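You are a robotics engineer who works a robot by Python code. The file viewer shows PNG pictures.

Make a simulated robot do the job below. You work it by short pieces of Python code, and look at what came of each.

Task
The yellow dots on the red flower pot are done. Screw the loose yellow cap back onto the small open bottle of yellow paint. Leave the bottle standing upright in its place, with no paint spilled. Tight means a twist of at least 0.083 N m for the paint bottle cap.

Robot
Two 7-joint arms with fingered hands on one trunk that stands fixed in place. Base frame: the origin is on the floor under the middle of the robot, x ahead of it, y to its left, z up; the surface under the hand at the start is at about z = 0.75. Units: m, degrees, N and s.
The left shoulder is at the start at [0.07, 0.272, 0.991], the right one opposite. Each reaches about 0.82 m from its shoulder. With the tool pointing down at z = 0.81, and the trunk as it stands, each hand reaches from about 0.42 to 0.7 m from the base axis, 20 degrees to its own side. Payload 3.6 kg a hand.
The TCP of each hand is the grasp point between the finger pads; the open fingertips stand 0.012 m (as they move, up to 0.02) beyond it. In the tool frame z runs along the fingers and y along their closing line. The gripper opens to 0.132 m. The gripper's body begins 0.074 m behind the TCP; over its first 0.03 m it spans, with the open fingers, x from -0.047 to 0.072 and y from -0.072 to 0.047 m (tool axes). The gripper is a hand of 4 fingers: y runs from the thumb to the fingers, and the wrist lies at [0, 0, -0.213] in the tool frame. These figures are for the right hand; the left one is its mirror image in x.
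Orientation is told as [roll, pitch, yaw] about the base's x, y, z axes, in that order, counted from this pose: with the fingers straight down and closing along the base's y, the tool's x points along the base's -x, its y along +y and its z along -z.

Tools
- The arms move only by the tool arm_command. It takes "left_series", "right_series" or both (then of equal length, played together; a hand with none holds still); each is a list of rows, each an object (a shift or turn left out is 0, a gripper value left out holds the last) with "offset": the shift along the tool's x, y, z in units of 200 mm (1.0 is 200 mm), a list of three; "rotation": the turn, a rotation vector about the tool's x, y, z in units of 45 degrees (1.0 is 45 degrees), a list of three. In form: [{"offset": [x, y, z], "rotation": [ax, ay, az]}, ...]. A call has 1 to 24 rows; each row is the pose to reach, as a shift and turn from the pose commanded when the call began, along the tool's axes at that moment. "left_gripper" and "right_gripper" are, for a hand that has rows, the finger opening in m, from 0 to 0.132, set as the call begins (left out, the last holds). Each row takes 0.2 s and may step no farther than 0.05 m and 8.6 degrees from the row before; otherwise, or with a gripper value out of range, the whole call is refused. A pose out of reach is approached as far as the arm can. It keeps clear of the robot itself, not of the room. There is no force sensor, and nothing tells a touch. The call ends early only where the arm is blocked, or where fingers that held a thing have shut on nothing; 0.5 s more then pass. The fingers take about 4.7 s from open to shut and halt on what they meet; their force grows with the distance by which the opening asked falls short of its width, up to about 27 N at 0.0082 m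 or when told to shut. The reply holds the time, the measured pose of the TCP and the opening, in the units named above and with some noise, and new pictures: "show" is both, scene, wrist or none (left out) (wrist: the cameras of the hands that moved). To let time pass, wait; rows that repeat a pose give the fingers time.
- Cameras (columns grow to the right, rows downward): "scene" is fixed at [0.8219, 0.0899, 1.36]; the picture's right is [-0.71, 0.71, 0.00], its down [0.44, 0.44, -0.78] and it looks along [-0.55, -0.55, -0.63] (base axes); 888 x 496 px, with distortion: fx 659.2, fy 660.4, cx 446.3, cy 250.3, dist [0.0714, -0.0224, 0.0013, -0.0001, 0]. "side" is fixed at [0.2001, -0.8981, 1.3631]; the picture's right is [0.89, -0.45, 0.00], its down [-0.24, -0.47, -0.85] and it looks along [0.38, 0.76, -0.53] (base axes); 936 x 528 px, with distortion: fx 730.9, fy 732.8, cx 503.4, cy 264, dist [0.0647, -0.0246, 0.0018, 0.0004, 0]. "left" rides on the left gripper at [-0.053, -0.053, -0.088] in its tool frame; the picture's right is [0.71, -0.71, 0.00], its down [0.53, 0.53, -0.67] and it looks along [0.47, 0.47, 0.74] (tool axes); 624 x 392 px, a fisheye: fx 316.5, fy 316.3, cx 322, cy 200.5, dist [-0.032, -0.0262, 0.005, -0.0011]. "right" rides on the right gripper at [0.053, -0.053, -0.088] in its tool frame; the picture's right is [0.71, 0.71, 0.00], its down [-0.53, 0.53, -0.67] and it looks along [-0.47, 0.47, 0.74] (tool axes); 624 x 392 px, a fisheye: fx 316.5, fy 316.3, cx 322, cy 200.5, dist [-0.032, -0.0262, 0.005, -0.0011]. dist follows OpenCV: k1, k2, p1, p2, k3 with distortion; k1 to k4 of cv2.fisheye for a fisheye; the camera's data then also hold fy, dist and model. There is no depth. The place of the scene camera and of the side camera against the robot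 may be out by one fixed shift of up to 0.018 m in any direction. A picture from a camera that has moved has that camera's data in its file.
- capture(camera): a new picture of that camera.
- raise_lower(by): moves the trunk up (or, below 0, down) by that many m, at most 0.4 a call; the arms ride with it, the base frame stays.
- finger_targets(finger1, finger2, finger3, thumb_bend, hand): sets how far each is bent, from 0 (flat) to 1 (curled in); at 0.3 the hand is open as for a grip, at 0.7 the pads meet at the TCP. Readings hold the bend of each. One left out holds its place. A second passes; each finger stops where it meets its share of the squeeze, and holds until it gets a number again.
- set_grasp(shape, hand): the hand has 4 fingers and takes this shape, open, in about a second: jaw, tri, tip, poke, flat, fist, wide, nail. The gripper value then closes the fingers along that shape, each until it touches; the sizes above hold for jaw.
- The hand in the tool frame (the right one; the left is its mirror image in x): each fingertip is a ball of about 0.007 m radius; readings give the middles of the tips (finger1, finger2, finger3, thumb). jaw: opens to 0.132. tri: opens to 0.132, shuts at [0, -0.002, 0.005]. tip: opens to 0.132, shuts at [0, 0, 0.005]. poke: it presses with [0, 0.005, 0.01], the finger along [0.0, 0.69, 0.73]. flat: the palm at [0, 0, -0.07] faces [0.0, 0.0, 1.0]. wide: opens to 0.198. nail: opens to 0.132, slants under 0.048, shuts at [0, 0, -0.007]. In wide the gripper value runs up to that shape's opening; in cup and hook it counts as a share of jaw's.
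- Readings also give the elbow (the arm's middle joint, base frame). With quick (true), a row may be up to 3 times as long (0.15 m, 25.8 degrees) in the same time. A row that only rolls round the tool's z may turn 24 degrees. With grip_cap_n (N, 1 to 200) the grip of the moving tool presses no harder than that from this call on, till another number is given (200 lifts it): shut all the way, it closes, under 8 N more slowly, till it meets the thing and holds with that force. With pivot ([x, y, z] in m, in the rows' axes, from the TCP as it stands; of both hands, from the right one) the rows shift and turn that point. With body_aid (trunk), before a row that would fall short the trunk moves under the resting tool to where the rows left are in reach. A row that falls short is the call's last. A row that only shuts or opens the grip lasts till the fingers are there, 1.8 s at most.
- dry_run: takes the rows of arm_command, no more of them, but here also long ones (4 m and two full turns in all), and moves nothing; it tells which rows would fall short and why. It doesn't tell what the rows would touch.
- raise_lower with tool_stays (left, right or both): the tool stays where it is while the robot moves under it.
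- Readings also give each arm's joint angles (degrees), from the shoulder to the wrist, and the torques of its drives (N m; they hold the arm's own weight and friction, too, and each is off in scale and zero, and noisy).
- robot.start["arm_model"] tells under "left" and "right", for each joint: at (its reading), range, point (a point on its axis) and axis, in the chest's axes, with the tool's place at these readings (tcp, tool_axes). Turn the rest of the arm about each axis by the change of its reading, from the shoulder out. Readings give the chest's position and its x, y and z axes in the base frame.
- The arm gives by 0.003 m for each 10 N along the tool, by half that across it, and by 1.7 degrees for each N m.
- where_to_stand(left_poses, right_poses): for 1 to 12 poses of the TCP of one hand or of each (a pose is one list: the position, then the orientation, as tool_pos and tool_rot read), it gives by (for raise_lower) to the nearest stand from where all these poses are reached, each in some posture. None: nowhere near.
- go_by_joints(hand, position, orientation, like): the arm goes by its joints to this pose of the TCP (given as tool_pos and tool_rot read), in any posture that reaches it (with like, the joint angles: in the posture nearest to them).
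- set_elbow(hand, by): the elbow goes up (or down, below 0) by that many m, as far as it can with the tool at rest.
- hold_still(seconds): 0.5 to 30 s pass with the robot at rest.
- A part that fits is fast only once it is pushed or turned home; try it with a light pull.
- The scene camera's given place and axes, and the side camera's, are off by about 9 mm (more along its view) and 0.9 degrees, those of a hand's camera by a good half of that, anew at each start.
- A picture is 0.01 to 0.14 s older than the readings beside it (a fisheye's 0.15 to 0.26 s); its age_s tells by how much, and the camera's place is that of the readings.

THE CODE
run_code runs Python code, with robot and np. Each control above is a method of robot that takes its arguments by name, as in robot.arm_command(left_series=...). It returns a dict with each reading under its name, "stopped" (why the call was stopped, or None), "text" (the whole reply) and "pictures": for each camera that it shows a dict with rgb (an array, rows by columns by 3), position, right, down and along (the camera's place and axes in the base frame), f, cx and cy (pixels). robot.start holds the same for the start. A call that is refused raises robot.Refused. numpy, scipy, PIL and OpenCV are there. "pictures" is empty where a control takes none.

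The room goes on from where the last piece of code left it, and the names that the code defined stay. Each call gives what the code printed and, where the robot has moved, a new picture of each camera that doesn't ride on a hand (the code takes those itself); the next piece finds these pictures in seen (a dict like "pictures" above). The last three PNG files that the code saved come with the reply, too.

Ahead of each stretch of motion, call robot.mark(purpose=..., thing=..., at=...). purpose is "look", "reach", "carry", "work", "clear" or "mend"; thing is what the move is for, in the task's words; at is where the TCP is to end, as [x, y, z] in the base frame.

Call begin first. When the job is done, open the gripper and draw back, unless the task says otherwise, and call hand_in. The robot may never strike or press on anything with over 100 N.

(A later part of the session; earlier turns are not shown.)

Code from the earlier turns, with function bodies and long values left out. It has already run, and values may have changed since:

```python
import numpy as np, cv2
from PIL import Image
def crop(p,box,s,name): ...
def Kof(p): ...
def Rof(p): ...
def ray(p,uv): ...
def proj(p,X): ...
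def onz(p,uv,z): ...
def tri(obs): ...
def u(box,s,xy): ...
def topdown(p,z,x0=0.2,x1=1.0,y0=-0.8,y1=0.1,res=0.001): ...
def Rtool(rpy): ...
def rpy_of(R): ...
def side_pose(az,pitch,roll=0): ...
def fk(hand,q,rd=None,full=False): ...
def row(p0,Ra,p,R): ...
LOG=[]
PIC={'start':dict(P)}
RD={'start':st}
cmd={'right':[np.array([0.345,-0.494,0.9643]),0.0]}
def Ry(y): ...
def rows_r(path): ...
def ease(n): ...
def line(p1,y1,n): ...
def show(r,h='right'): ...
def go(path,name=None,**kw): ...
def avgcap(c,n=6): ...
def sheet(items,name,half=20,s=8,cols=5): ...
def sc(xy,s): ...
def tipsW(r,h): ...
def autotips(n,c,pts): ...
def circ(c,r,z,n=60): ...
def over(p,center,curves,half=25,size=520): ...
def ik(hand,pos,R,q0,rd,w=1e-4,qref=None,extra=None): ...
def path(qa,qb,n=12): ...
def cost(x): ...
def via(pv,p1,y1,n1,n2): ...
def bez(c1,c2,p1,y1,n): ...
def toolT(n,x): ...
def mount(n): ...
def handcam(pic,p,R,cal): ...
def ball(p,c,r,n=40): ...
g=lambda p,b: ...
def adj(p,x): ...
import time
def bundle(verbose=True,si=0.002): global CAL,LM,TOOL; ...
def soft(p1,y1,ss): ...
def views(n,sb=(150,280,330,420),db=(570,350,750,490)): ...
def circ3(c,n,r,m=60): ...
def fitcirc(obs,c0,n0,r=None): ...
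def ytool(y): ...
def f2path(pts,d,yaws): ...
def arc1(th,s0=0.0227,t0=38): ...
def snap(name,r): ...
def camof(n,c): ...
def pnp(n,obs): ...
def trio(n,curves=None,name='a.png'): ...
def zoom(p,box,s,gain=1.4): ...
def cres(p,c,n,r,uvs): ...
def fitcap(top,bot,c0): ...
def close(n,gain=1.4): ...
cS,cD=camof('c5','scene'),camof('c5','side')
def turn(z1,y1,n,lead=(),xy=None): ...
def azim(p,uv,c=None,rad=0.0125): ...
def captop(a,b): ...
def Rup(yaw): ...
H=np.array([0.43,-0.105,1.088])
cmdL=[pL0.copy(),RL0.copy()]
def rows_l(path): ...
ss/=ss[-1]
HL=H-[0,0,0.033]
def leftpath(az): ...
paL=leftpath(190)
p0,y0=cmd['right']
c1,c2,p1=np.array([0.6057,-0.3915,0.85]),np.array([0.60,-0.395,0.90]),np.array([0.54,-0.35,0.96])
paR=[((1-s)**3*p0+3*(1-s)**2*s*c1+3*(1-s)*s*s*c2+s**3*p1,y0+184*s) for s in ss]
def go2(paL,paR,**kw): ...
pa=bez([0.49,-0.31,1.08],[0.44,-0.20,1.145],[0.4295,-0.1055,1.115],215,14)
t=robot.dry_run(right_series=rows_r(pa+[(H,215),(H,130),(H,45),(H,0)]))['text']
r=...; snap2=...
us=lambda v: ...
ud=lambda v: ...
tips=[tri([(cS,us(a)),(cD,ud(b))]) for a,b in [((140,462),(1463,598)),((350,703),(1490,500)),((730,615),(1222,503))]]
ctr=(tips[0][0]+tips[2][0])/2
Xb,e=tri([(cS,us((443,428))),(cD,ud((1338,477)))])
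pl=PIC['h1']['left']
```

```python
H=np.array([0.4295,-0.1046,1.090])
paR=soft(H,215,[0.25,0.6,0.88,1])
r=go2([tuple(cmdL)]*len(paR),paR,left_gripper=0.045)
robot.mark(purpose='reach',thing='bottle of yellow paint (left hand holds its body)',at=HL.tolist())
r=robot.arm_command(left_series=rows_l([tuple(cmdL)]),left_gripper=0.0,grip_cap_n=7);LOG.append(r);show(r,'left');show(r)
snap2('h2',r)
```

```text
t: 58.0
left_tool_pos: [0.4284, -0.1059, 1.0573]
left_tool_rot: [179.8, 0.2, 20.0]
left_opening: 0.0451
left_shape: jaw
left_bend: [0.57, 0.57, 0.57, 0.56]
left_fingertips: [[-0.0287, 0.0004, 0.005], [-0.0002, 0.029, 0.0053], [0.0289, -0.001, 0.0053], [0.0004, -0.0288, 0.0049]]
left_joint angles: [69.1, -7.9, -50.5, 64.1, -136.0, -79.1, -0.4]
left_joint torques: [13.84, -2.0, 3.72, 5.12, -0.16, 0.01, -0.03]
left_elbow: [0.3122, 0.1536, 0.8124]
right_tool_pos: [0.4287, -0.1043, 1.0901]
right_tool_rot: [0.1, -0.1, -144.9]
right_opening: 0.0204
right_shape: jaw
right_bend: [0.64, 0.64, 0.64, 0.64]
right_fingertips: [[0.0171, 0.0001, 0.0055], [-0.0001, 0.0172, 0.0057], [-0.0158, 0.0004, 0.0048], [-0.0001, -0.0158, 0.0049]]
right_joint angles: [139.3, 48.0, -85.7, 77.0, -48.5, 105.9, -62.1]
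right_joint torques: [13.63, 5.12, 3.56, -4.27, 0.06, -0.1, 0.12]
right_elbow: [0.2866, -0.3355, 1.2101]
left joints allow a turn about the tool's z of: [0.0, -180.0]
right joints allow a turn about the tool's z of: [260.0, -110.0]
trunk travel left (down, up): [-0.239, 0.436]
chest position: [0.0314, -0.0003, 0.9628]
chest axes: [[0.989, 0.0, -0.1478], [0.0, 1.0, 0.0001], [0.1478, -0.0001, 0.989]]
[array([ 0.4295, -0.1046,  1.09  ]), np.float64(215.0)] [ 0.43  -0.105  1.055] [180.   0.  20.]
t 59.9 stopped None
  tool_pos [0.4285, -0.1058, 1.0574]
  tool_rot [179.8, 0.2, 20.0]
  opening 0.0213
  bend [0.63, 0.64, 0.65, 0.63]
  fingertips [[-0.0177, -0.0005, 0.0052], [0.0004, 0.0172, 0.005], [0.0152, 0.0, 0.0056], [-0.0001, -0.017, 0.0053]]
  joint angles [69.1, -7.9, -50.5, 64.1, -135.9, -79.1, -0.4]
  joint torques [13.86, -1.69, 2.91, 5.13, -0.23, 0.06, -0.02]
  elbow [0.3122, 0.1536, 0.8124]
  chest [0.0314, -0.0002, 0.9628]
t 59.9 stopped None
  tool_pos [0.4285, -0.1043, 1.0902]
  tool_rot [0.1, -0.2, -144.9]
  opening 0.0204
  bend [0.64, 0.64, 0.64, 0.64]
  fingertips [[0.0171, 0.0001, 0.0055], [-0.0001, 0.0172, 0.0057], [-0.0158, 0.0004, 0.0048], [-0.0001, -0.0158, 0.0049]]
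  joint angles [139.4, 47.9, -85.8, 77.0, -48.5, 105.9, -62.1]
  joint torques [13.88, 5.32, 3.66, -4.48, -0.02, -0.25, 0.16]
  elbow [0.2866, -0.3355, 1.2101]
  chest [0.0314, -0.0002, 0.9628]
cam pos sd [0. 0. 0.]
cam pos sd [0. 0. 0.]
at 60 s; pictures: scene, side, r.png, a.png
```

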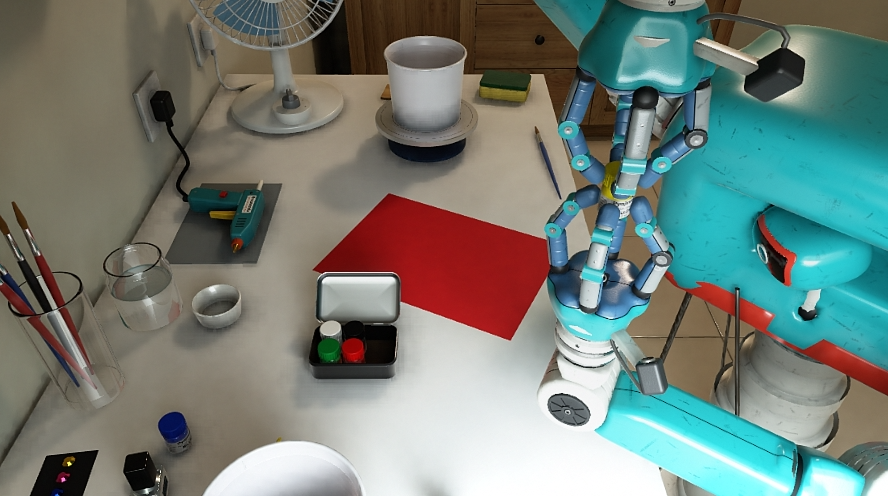

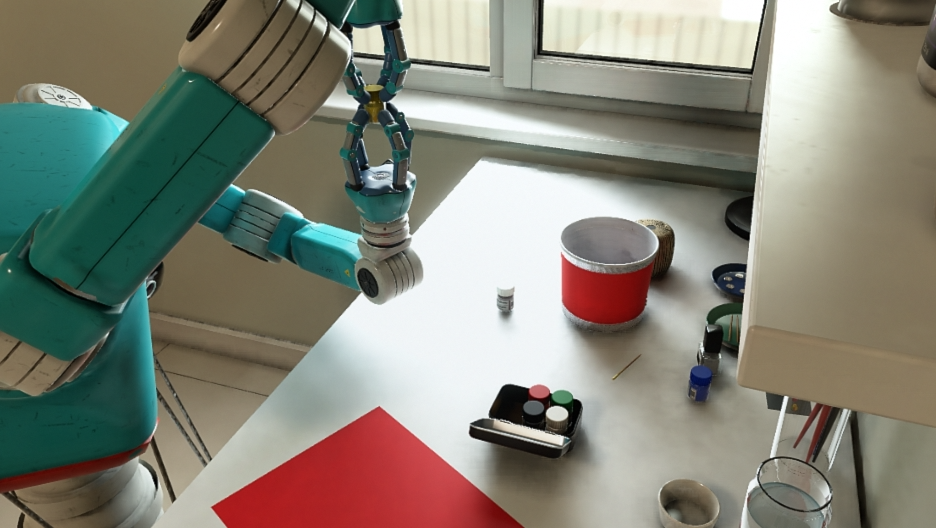

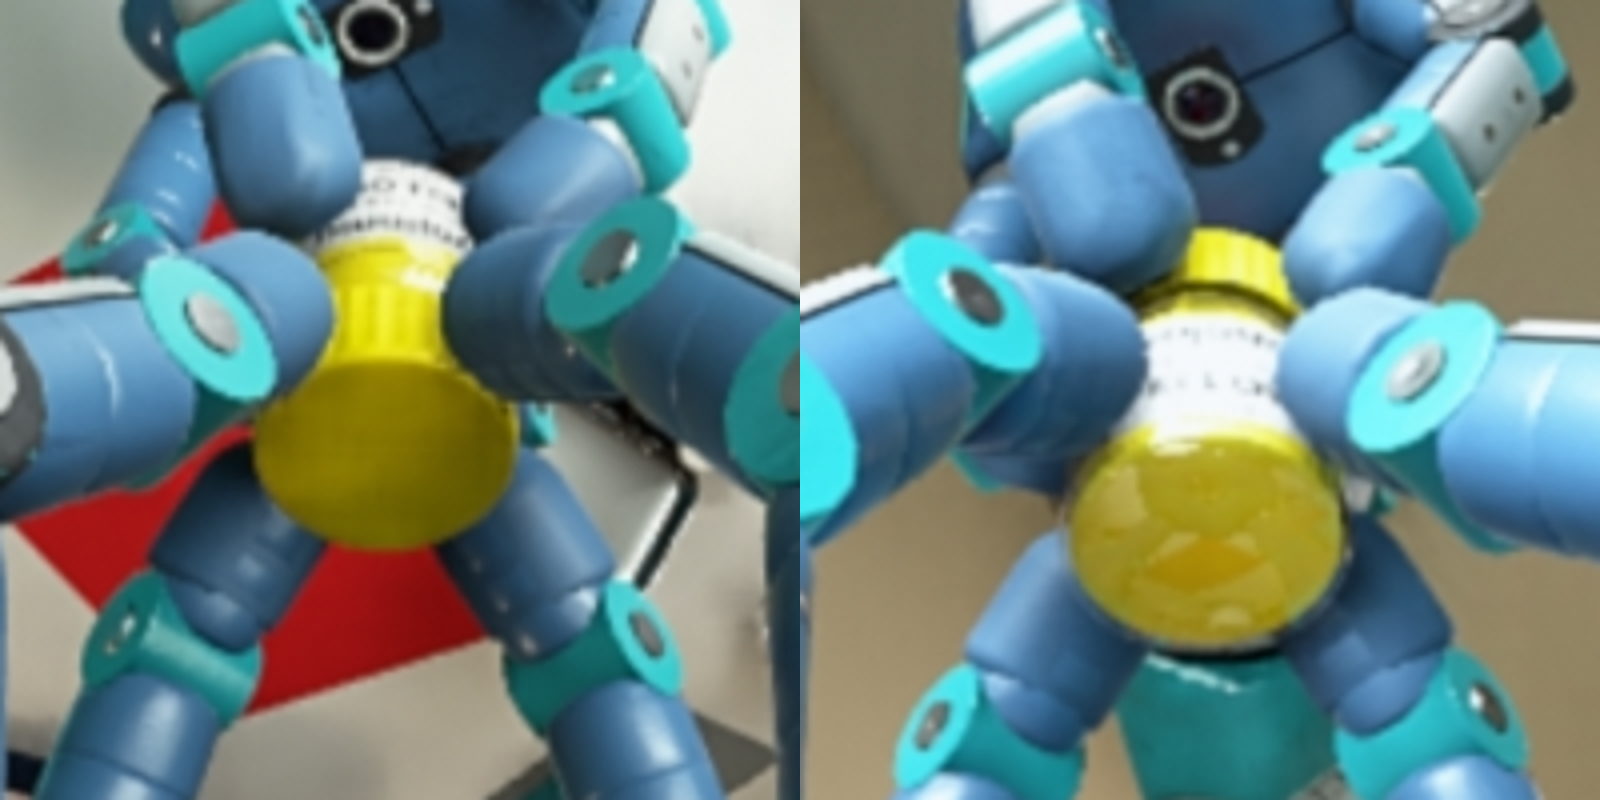

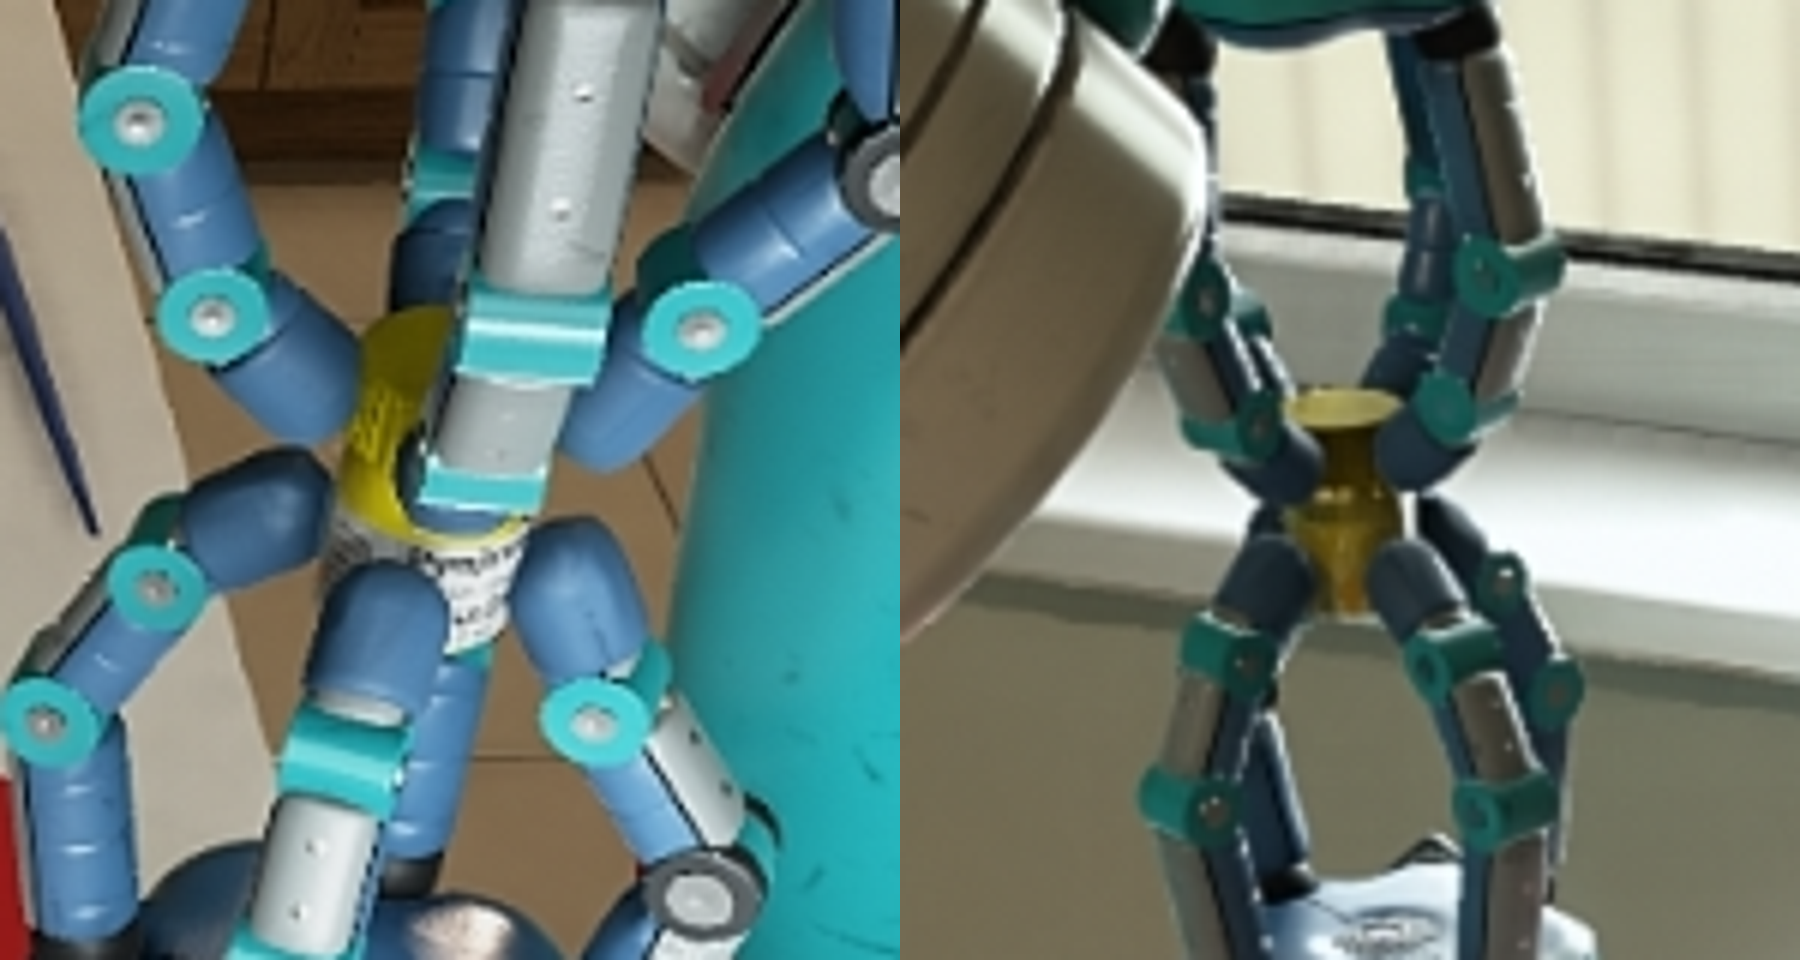

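```python
robot.mark(purpose='work',thing='yellow cap on the bottle of yellow paint',at=H.tolist())
r=robot.arm_command(left_series=rows_l([tuple(cmdL)]),left_gripper=0.0,grip_cap_n=25);LOG.append(r);show(r,'left')
pa=turn(1.0893,125,12)
t=robot.dry_run(right_series=rows_r(pa))['text'];print(t);assert t.startswith('every')
r=go(pa,grip_cap_n=12);show(r,'left');snap2('h3',r)
```

```text
t 60.6 stopped None
  tool_pos [0.4285, -0.1057, 1.0578]
  tool_rot [179.8, 0.2, 20.0]
  opening 0.0222
  bend [0.64, 0.65, 0.66, 0.64]
  fingertips [[-0.0176, 0.0, 0.0048], [-0.0002, 0.0156, 0.0043], [0.0133, -0.0008, 0.0038], [0.0003, -0.0154, 0.0042]]
  joint angles [69.2, -7.9, -50.4, 64.2, -135.9, -79.1, -0.5]
  joint torques [13.92, -1.93, 2.97, 4.61, -0.33, 0.11, -0.08]
  elbow [0.3122, 0.1536, 0.8124]
  chest [0.0314, -0.0002, 0.9628]
every row is in reach
right fingertips at the last pose, as now bent (base frame): [[0.439, -0.119, 1.085], [0.415, -0.114, 1.084], [0.42, -0.092, 1.084], [0.442, -0.095, 1.084]]
t 63.5 stopped None
  tool_pos [0.4302, -0.1038, 1.0887]
  tool_rot [0.0, -0.2, 125.3]
  opening 0.0205
  bend [0.64, 0.64, 0.65, 0.64]
  fingertips [[0.018, 0.0003, 0.0049], [0.0002, 0.0169, 0.0049], [-0.0146, 0.0001, 0.0051], [-0.0001, -0.0158, 0.0049]]
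  joint angles [150.1, 47.2, -104.6, 77.3, -37.8, 98.0, 19.6]
  joint torques [11.91, 3.44, 3.05, -5.21, -0.02, -0.24, 0.46]
  elbow [0.2507, -0.3275, 1.2393]
  chest [0.0315, -0.0002, 0.9625]
  cmd [array([ 0.4295, -0.1046,  1.0893]), np.float64(125.0)]
t 63.5 stopped None
  tool_pos [0.4283, -0.1057, 1.0573]
  tool_rot [179.9, 0.2, 19.4]
  opening 0.0223
  bend [0.64, 0.65, 0.66, 0.64]
  fingertips [[-0.0164, 0.0004, 0.0034], [-0.0002, 0.0156, 0.0043], [0.0133, -0.0008, 0.0038], [-0.0005, -0.0151, 0.0038]]
  joint angles [69.2, -7.9, -50.5, 64.2, -135.8, -79.1, 0.0]
  joint torques [13.23, -1.37, 2.89, 4.49, -0.28, 0.14, -0.34]
  elbow [0.3122, 0.1536, 0.8124]
  chest [0.0315, -0.0002, 0.9625]
cam pos sd [0. 0. 0.]
cam pos sd [0. 0. 0.]
at 64 s; pictures: scene, side, r.png, a.png
```

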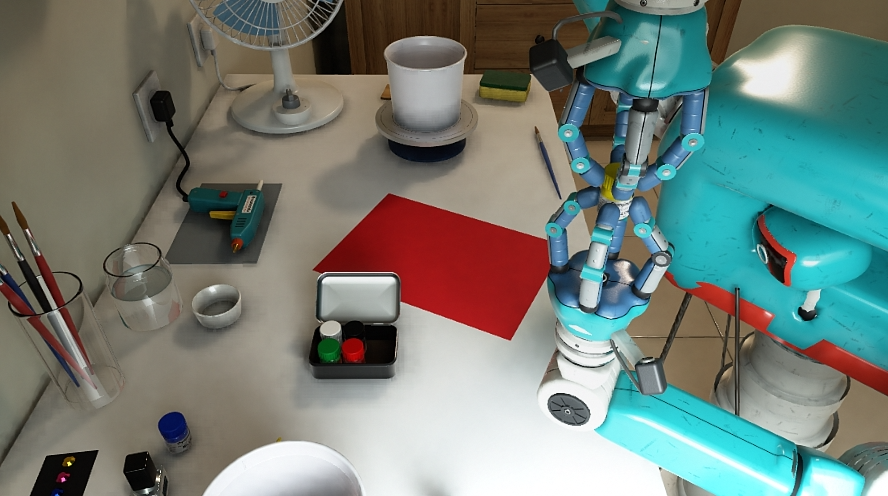

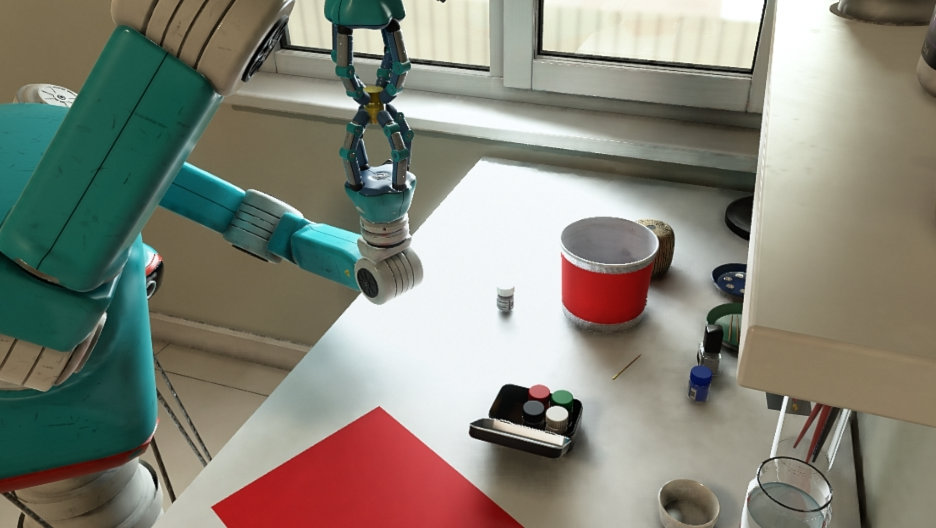

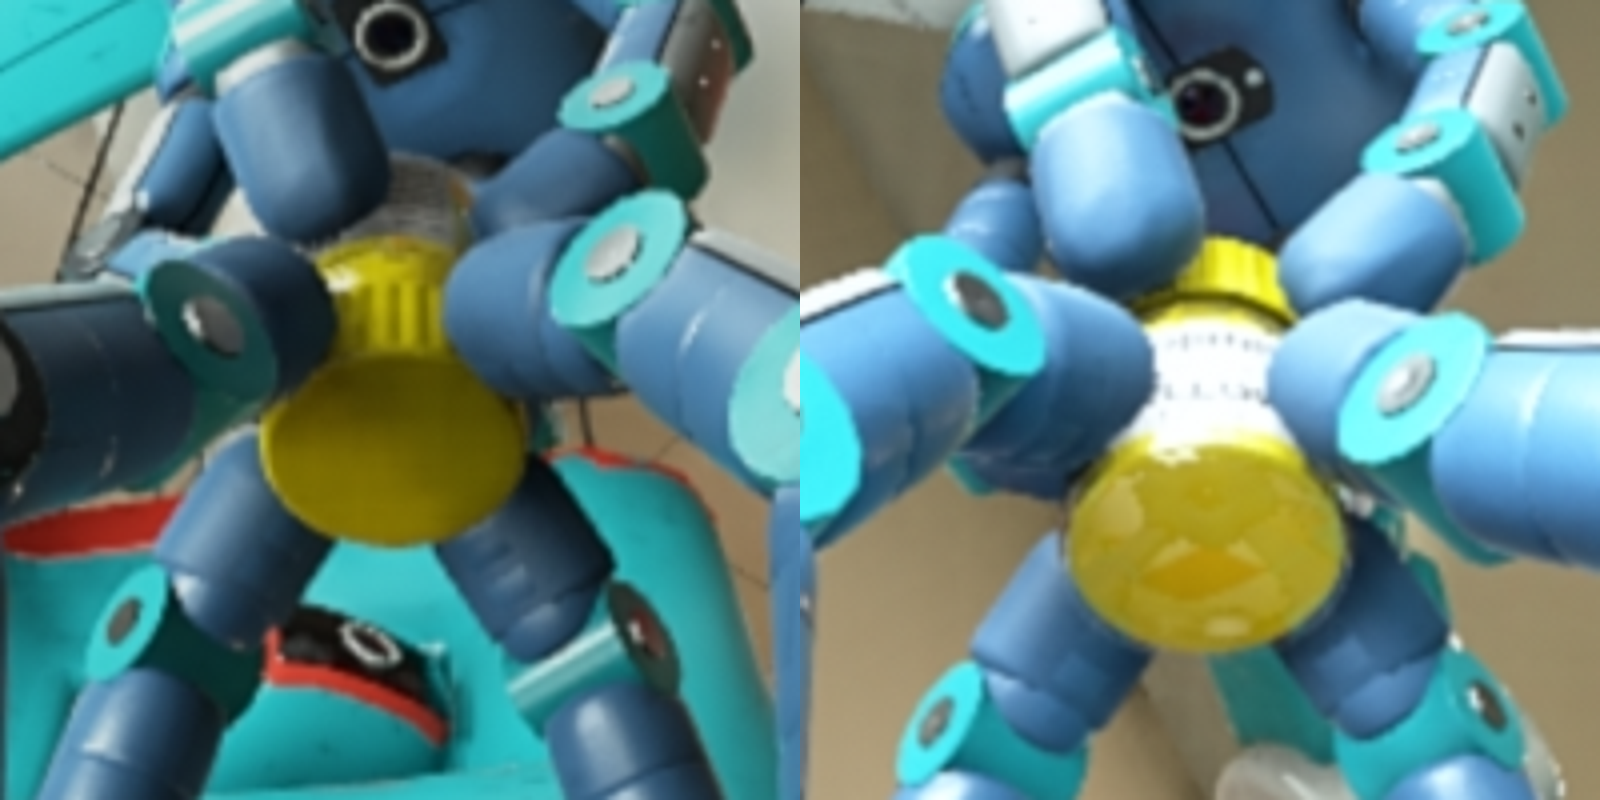

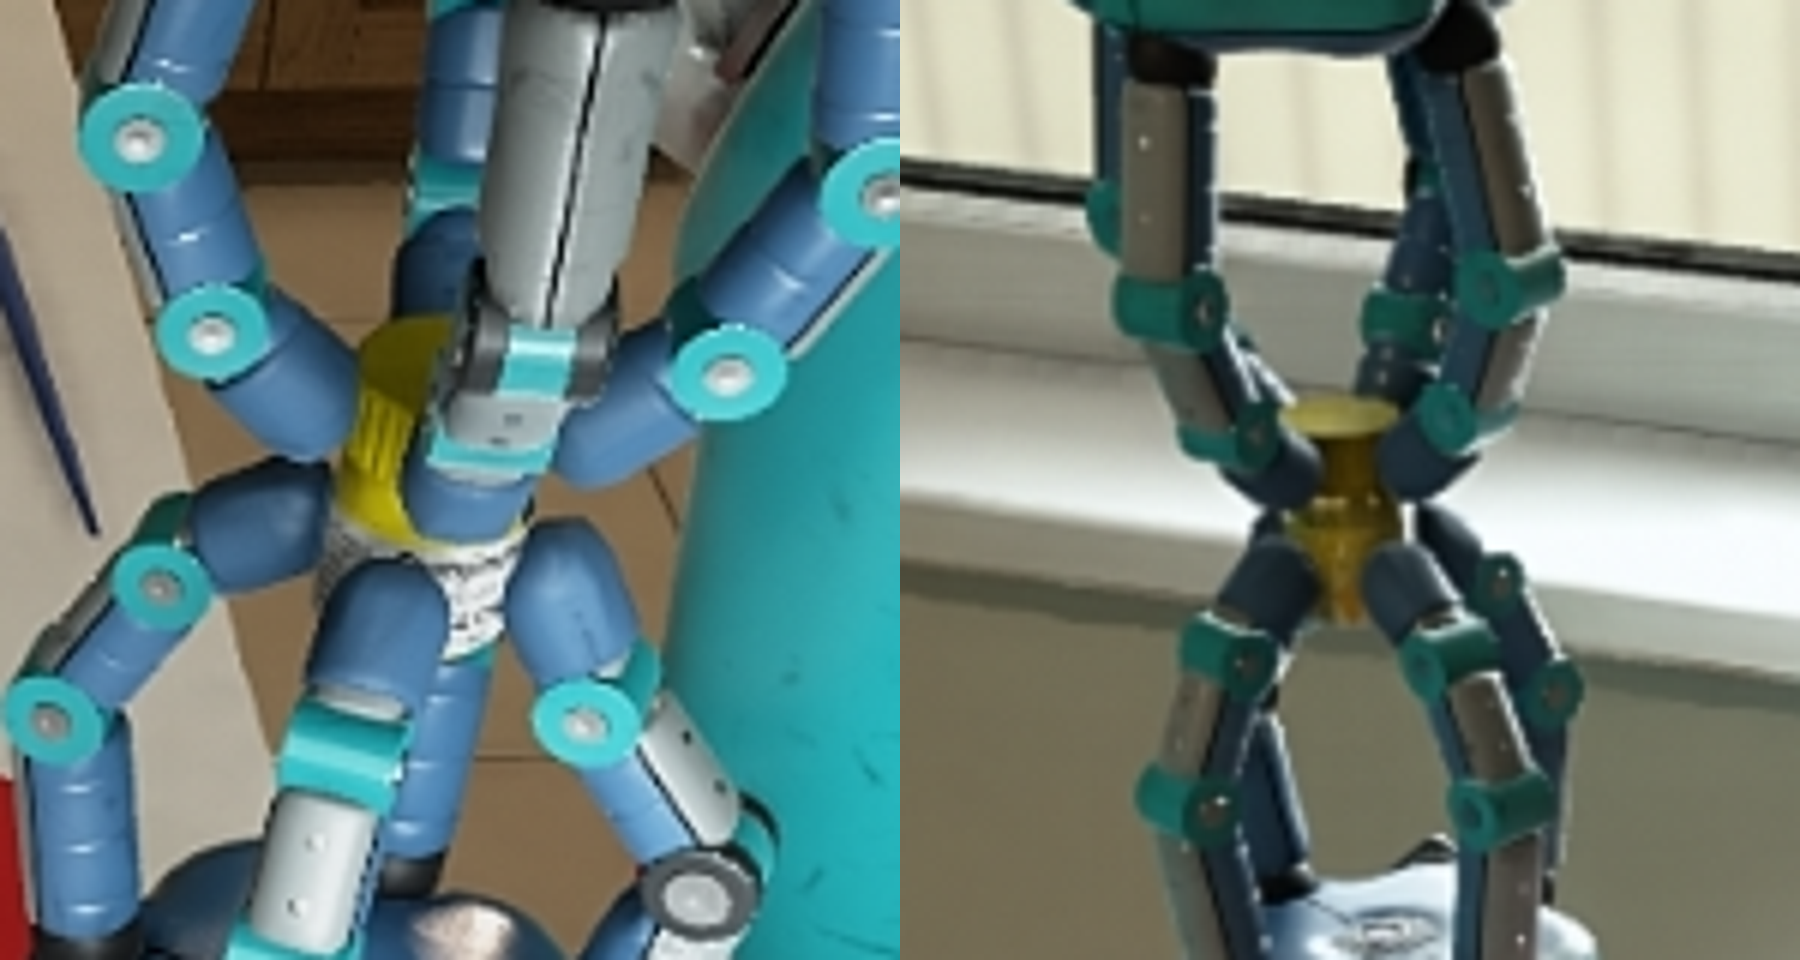

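```python
robot.mark(purpose='clear',thing='bottle of yellow paint (left hand lets go)',at=HL.tolist())
r=robot.arm_command(left_series=rows_l([tuple(cmdL)]),left_gripper=0.06);LOG.append(r);show(r,'left');show(r);snap2('h4',r)
```

```text
t 65.2 stopped None
  tool_pos [0.4284, -0.1059, 1.0573]
  tool_rot [179.9, 0.1, 20.0]
  opening 0.0602
  bend [0.52, 0.52, 0.52, 0.52]
  fingertips [[-0.0357, -0.0004, 0.0053], [-0.0003, 0.0361, 0.0047], [0.0361, 0.0007, 0.0042], [0.0, -0.037, 0.0054]]
  joint angles [69.2, -7.9, -50.4, 64.2, -135.9, -79.1, -0.4]
  joint torques [13.55, -1.74, 3.2, 4.87, -0.16, -0.02, -0.02]
  elbow [0.3122, 0.1536, 0.8124]
  chest [0.0315, -0.0002, 0.9625]
t 65.2 stopped None
  tool_pos [0.4298, -0.1042, 1.089]
  tool_rot [-0.1, 0.2, 124.9]
  opening 0.0204
  bend [0.64, 0.65, 0.65, 0.64]
  fingertips [[0.0176, -0.0006, 0.0038], [-0.0003, 0.0161, 0.004], [-0.0154, -0.0004, 0.0048], [-0.0001, -0.0158, 0.0049]]
  joint angles [150.3, 47.1, -104.7, 77.4, -38.0, 98.0, 20.0]
  joint torques [12.69, 3.88, 3.13, -5.15, -0.02, -0.12, 0.15]
  elbow [0.2501, -0.3234, 1.2447]
  chest [0.0315, -0.0002, 0.9625]
cam pos sd [0. 0. 0.]
cam pos sd [0. 0. 0.]
at 65 s; pictures: scene, side, r.png, a.png
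```

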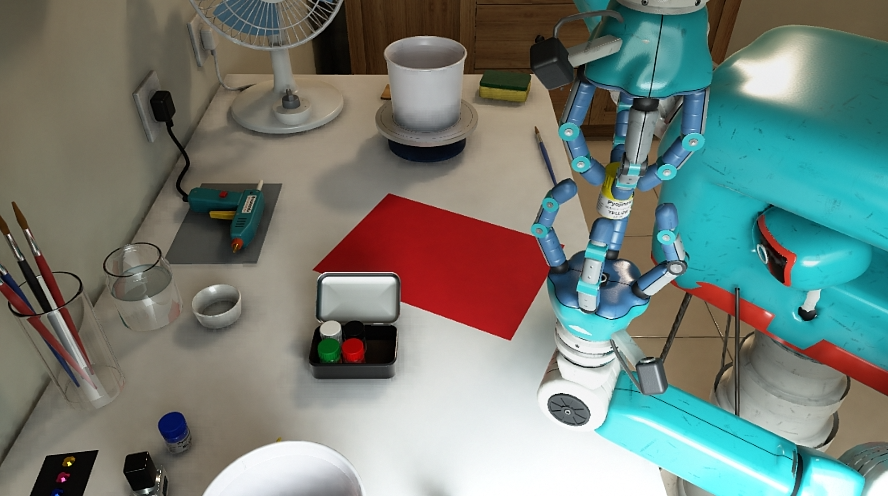

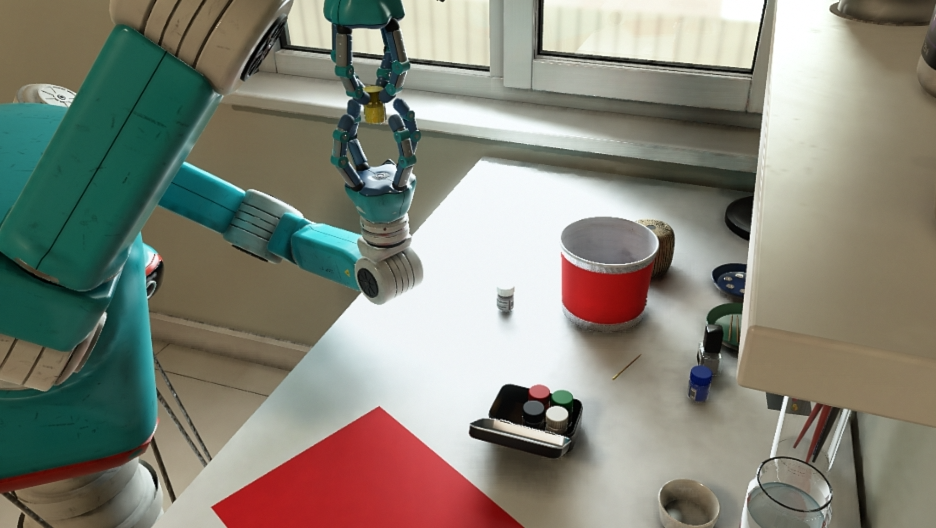

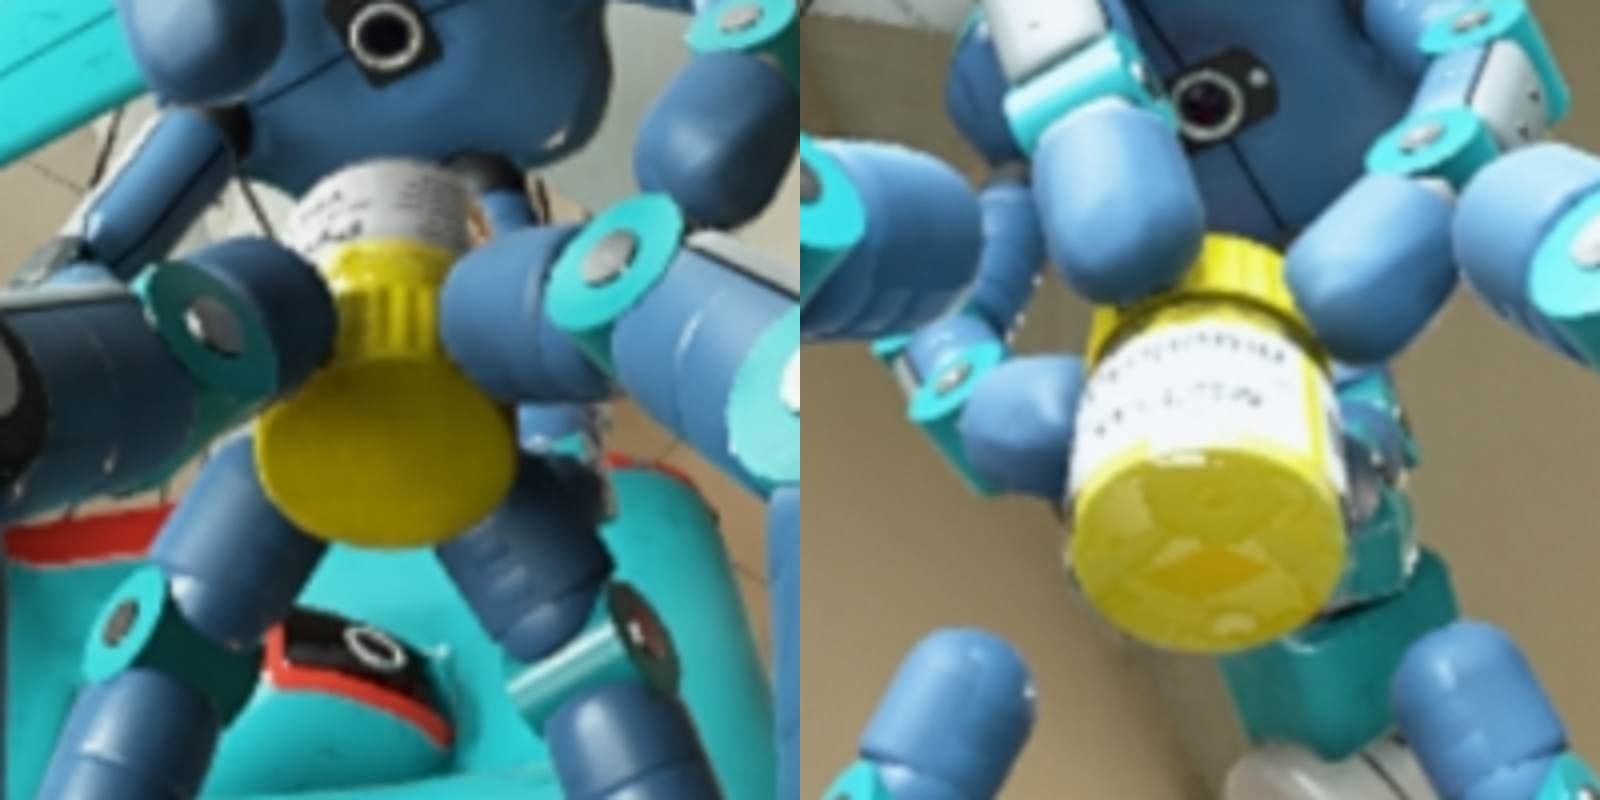

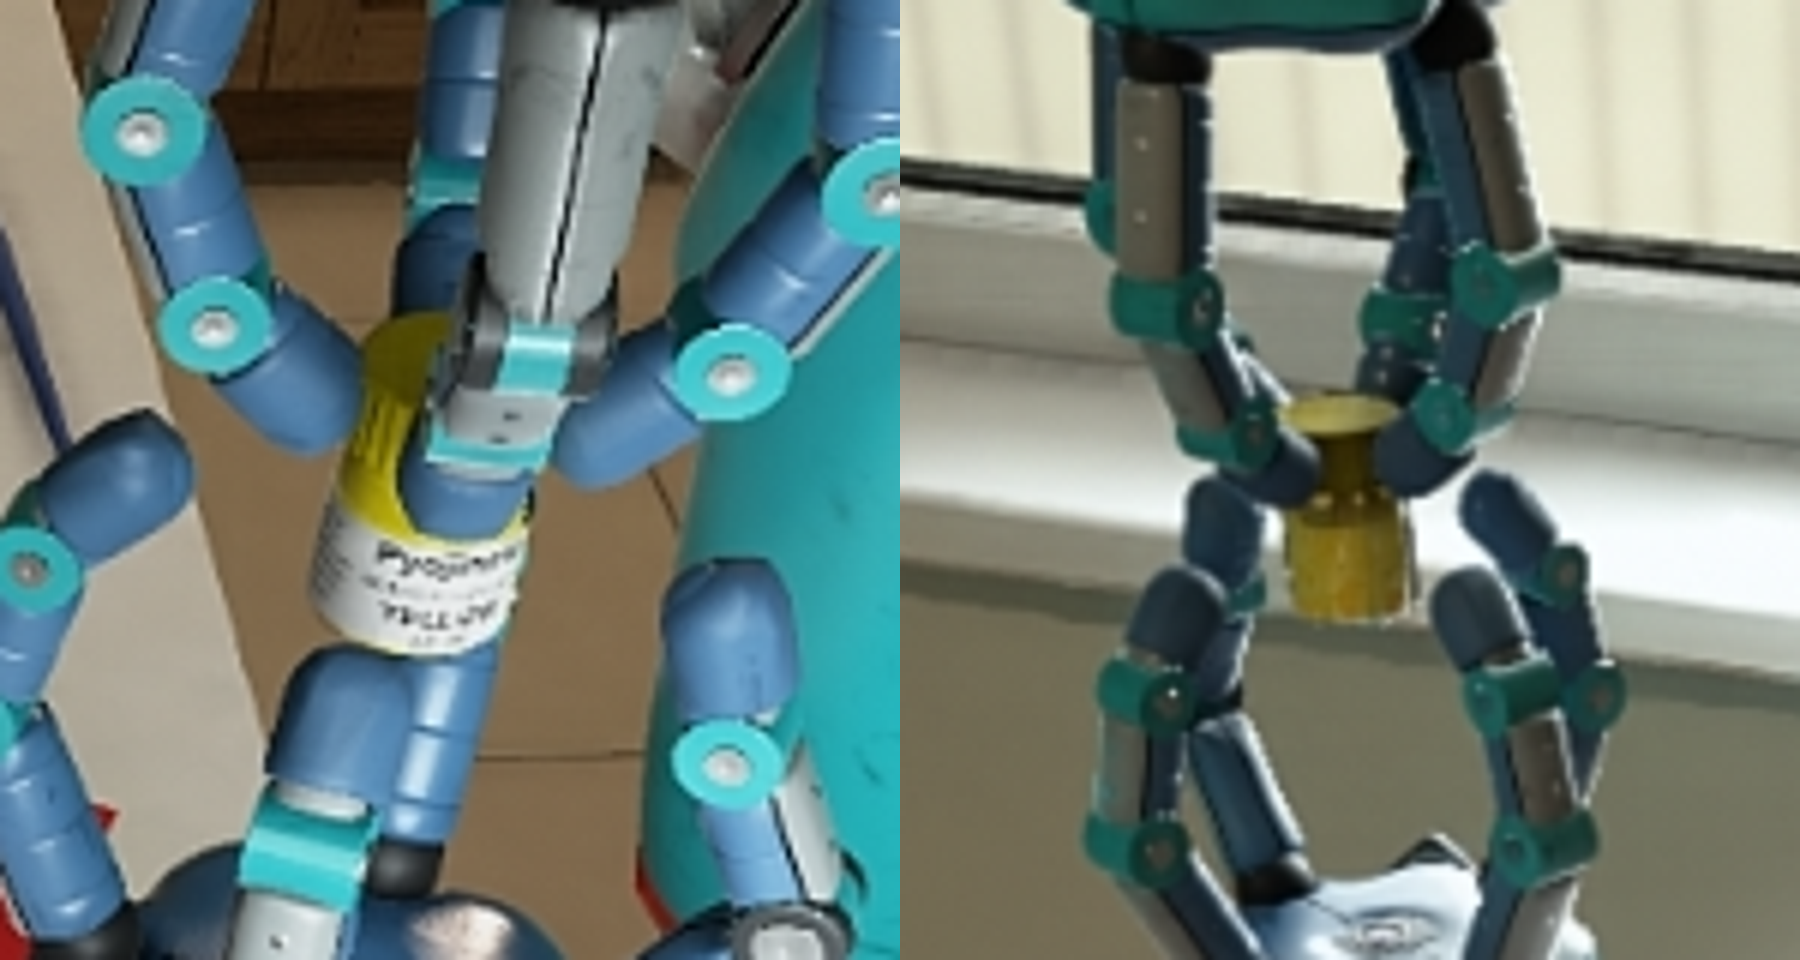

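```python
robot.mark(purpose='carry',thing='closed bottle of yellow paint back to its place',at=[0.6058,-0.391,0.788])
p0,y0=cmd['right']
pts=[p0+[0,0,0.007],p0+[0,-0.001,0.019],p0+[0.001,-0.006,0.030]]
b0,c1,c2,p1=pts[-1],np.array([0.44,-0.22,1.17]),np.array([0.6058,-0.391,0.99]),np.array([0.6058,-0.3912,0.805])
pts+=[(1-s)**3*b0+3*(1-s)**2*s*c1+3*(1-s)*s*s*c2+s**3*p1 for s in ease(17)]
pts+=[np.array([0.6058,-0.3912,z]) for z in [0.796,0.792]]
ys=np.cumsum([0.3,0.6]+[1]*16+[0.7,0.3,0,0]);ys=y0+(265-y0)*ys/ys[-1]
pa=list(zip(pts,ys));print(np.linalg.norm(np.diff(pts,axis=0),axis=1).max(),np.diff(ys).max())
for p_ in pts[:9]: print(p_,round(np.linalg.norm(p_[:2]-HL[:2]),3))
t=robot.dry_run(right_series=rows_r(pa))['text'];print(t);assert t.startswith('every')
r=go(pa,'p0');close('p0')
```

```text
0.042066638153324946 7.821229050279356
[ 0.4295 -0.1046  1.0963] 0.001
[ 0.4295 -0.1056  1.1083] 0.001
[ 0.4305 -0.1106  1.1193] 0.006
[ 0.432  -0.1221  1.1237] 0.017
[ 0.4354 -0.1372  1.1271] 0.033
[ 0.4413 -0.1557  1.1279] 0.052
[ 0.4502 -0.1772  1.125 ] 0.075
[ 0.4622 -0.2011  1.1174] 0.101
[ 0.4769 -0.2267  1.1046] 0.13
every row is in reach
right fingertips at the last pose, as now bent (base frame): [[0.607, -0.374, 0.788], [0.622, -0.393, 0.788], [0.604, -0.407, 0.787], [0.59, -0.39, 0.787]]
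t 70.1 stopped None
  tool_pos [0.6059, -0.3924, 0.7919]
  tool_rot [0.0, 0.0, -95.0]
  opening 0.0208
  bend [0.64, 0.65, 0.64, 0.64]
  fingertips [[0.0169, -0.0004, 0.0048], [-0.0003, 0.0161, 0.004], [-0.0166, 0.0006, 0.0061], [-0.0001, -0.0158, 0.0049]]
  joint angles [98.6, 61.9, -92.5, 62.0, -72.6, 82.7, -156.7]
  joint torques [17.52, 7.75, 4.22, -2.03, -0.03, -0.14, 0.22]
  elbow [0.3261, -0.4552, 1.0349]
  chest [0.0317, -0.0003, 0.9622]
  cmd [array([ 0.6058, -0.3912,  0.792 ]), np.float64(265.0)]
cam pos sd [0. 0. 0.]
at 70 s; pictures: scene, side, b.png, a.png, r.png
```

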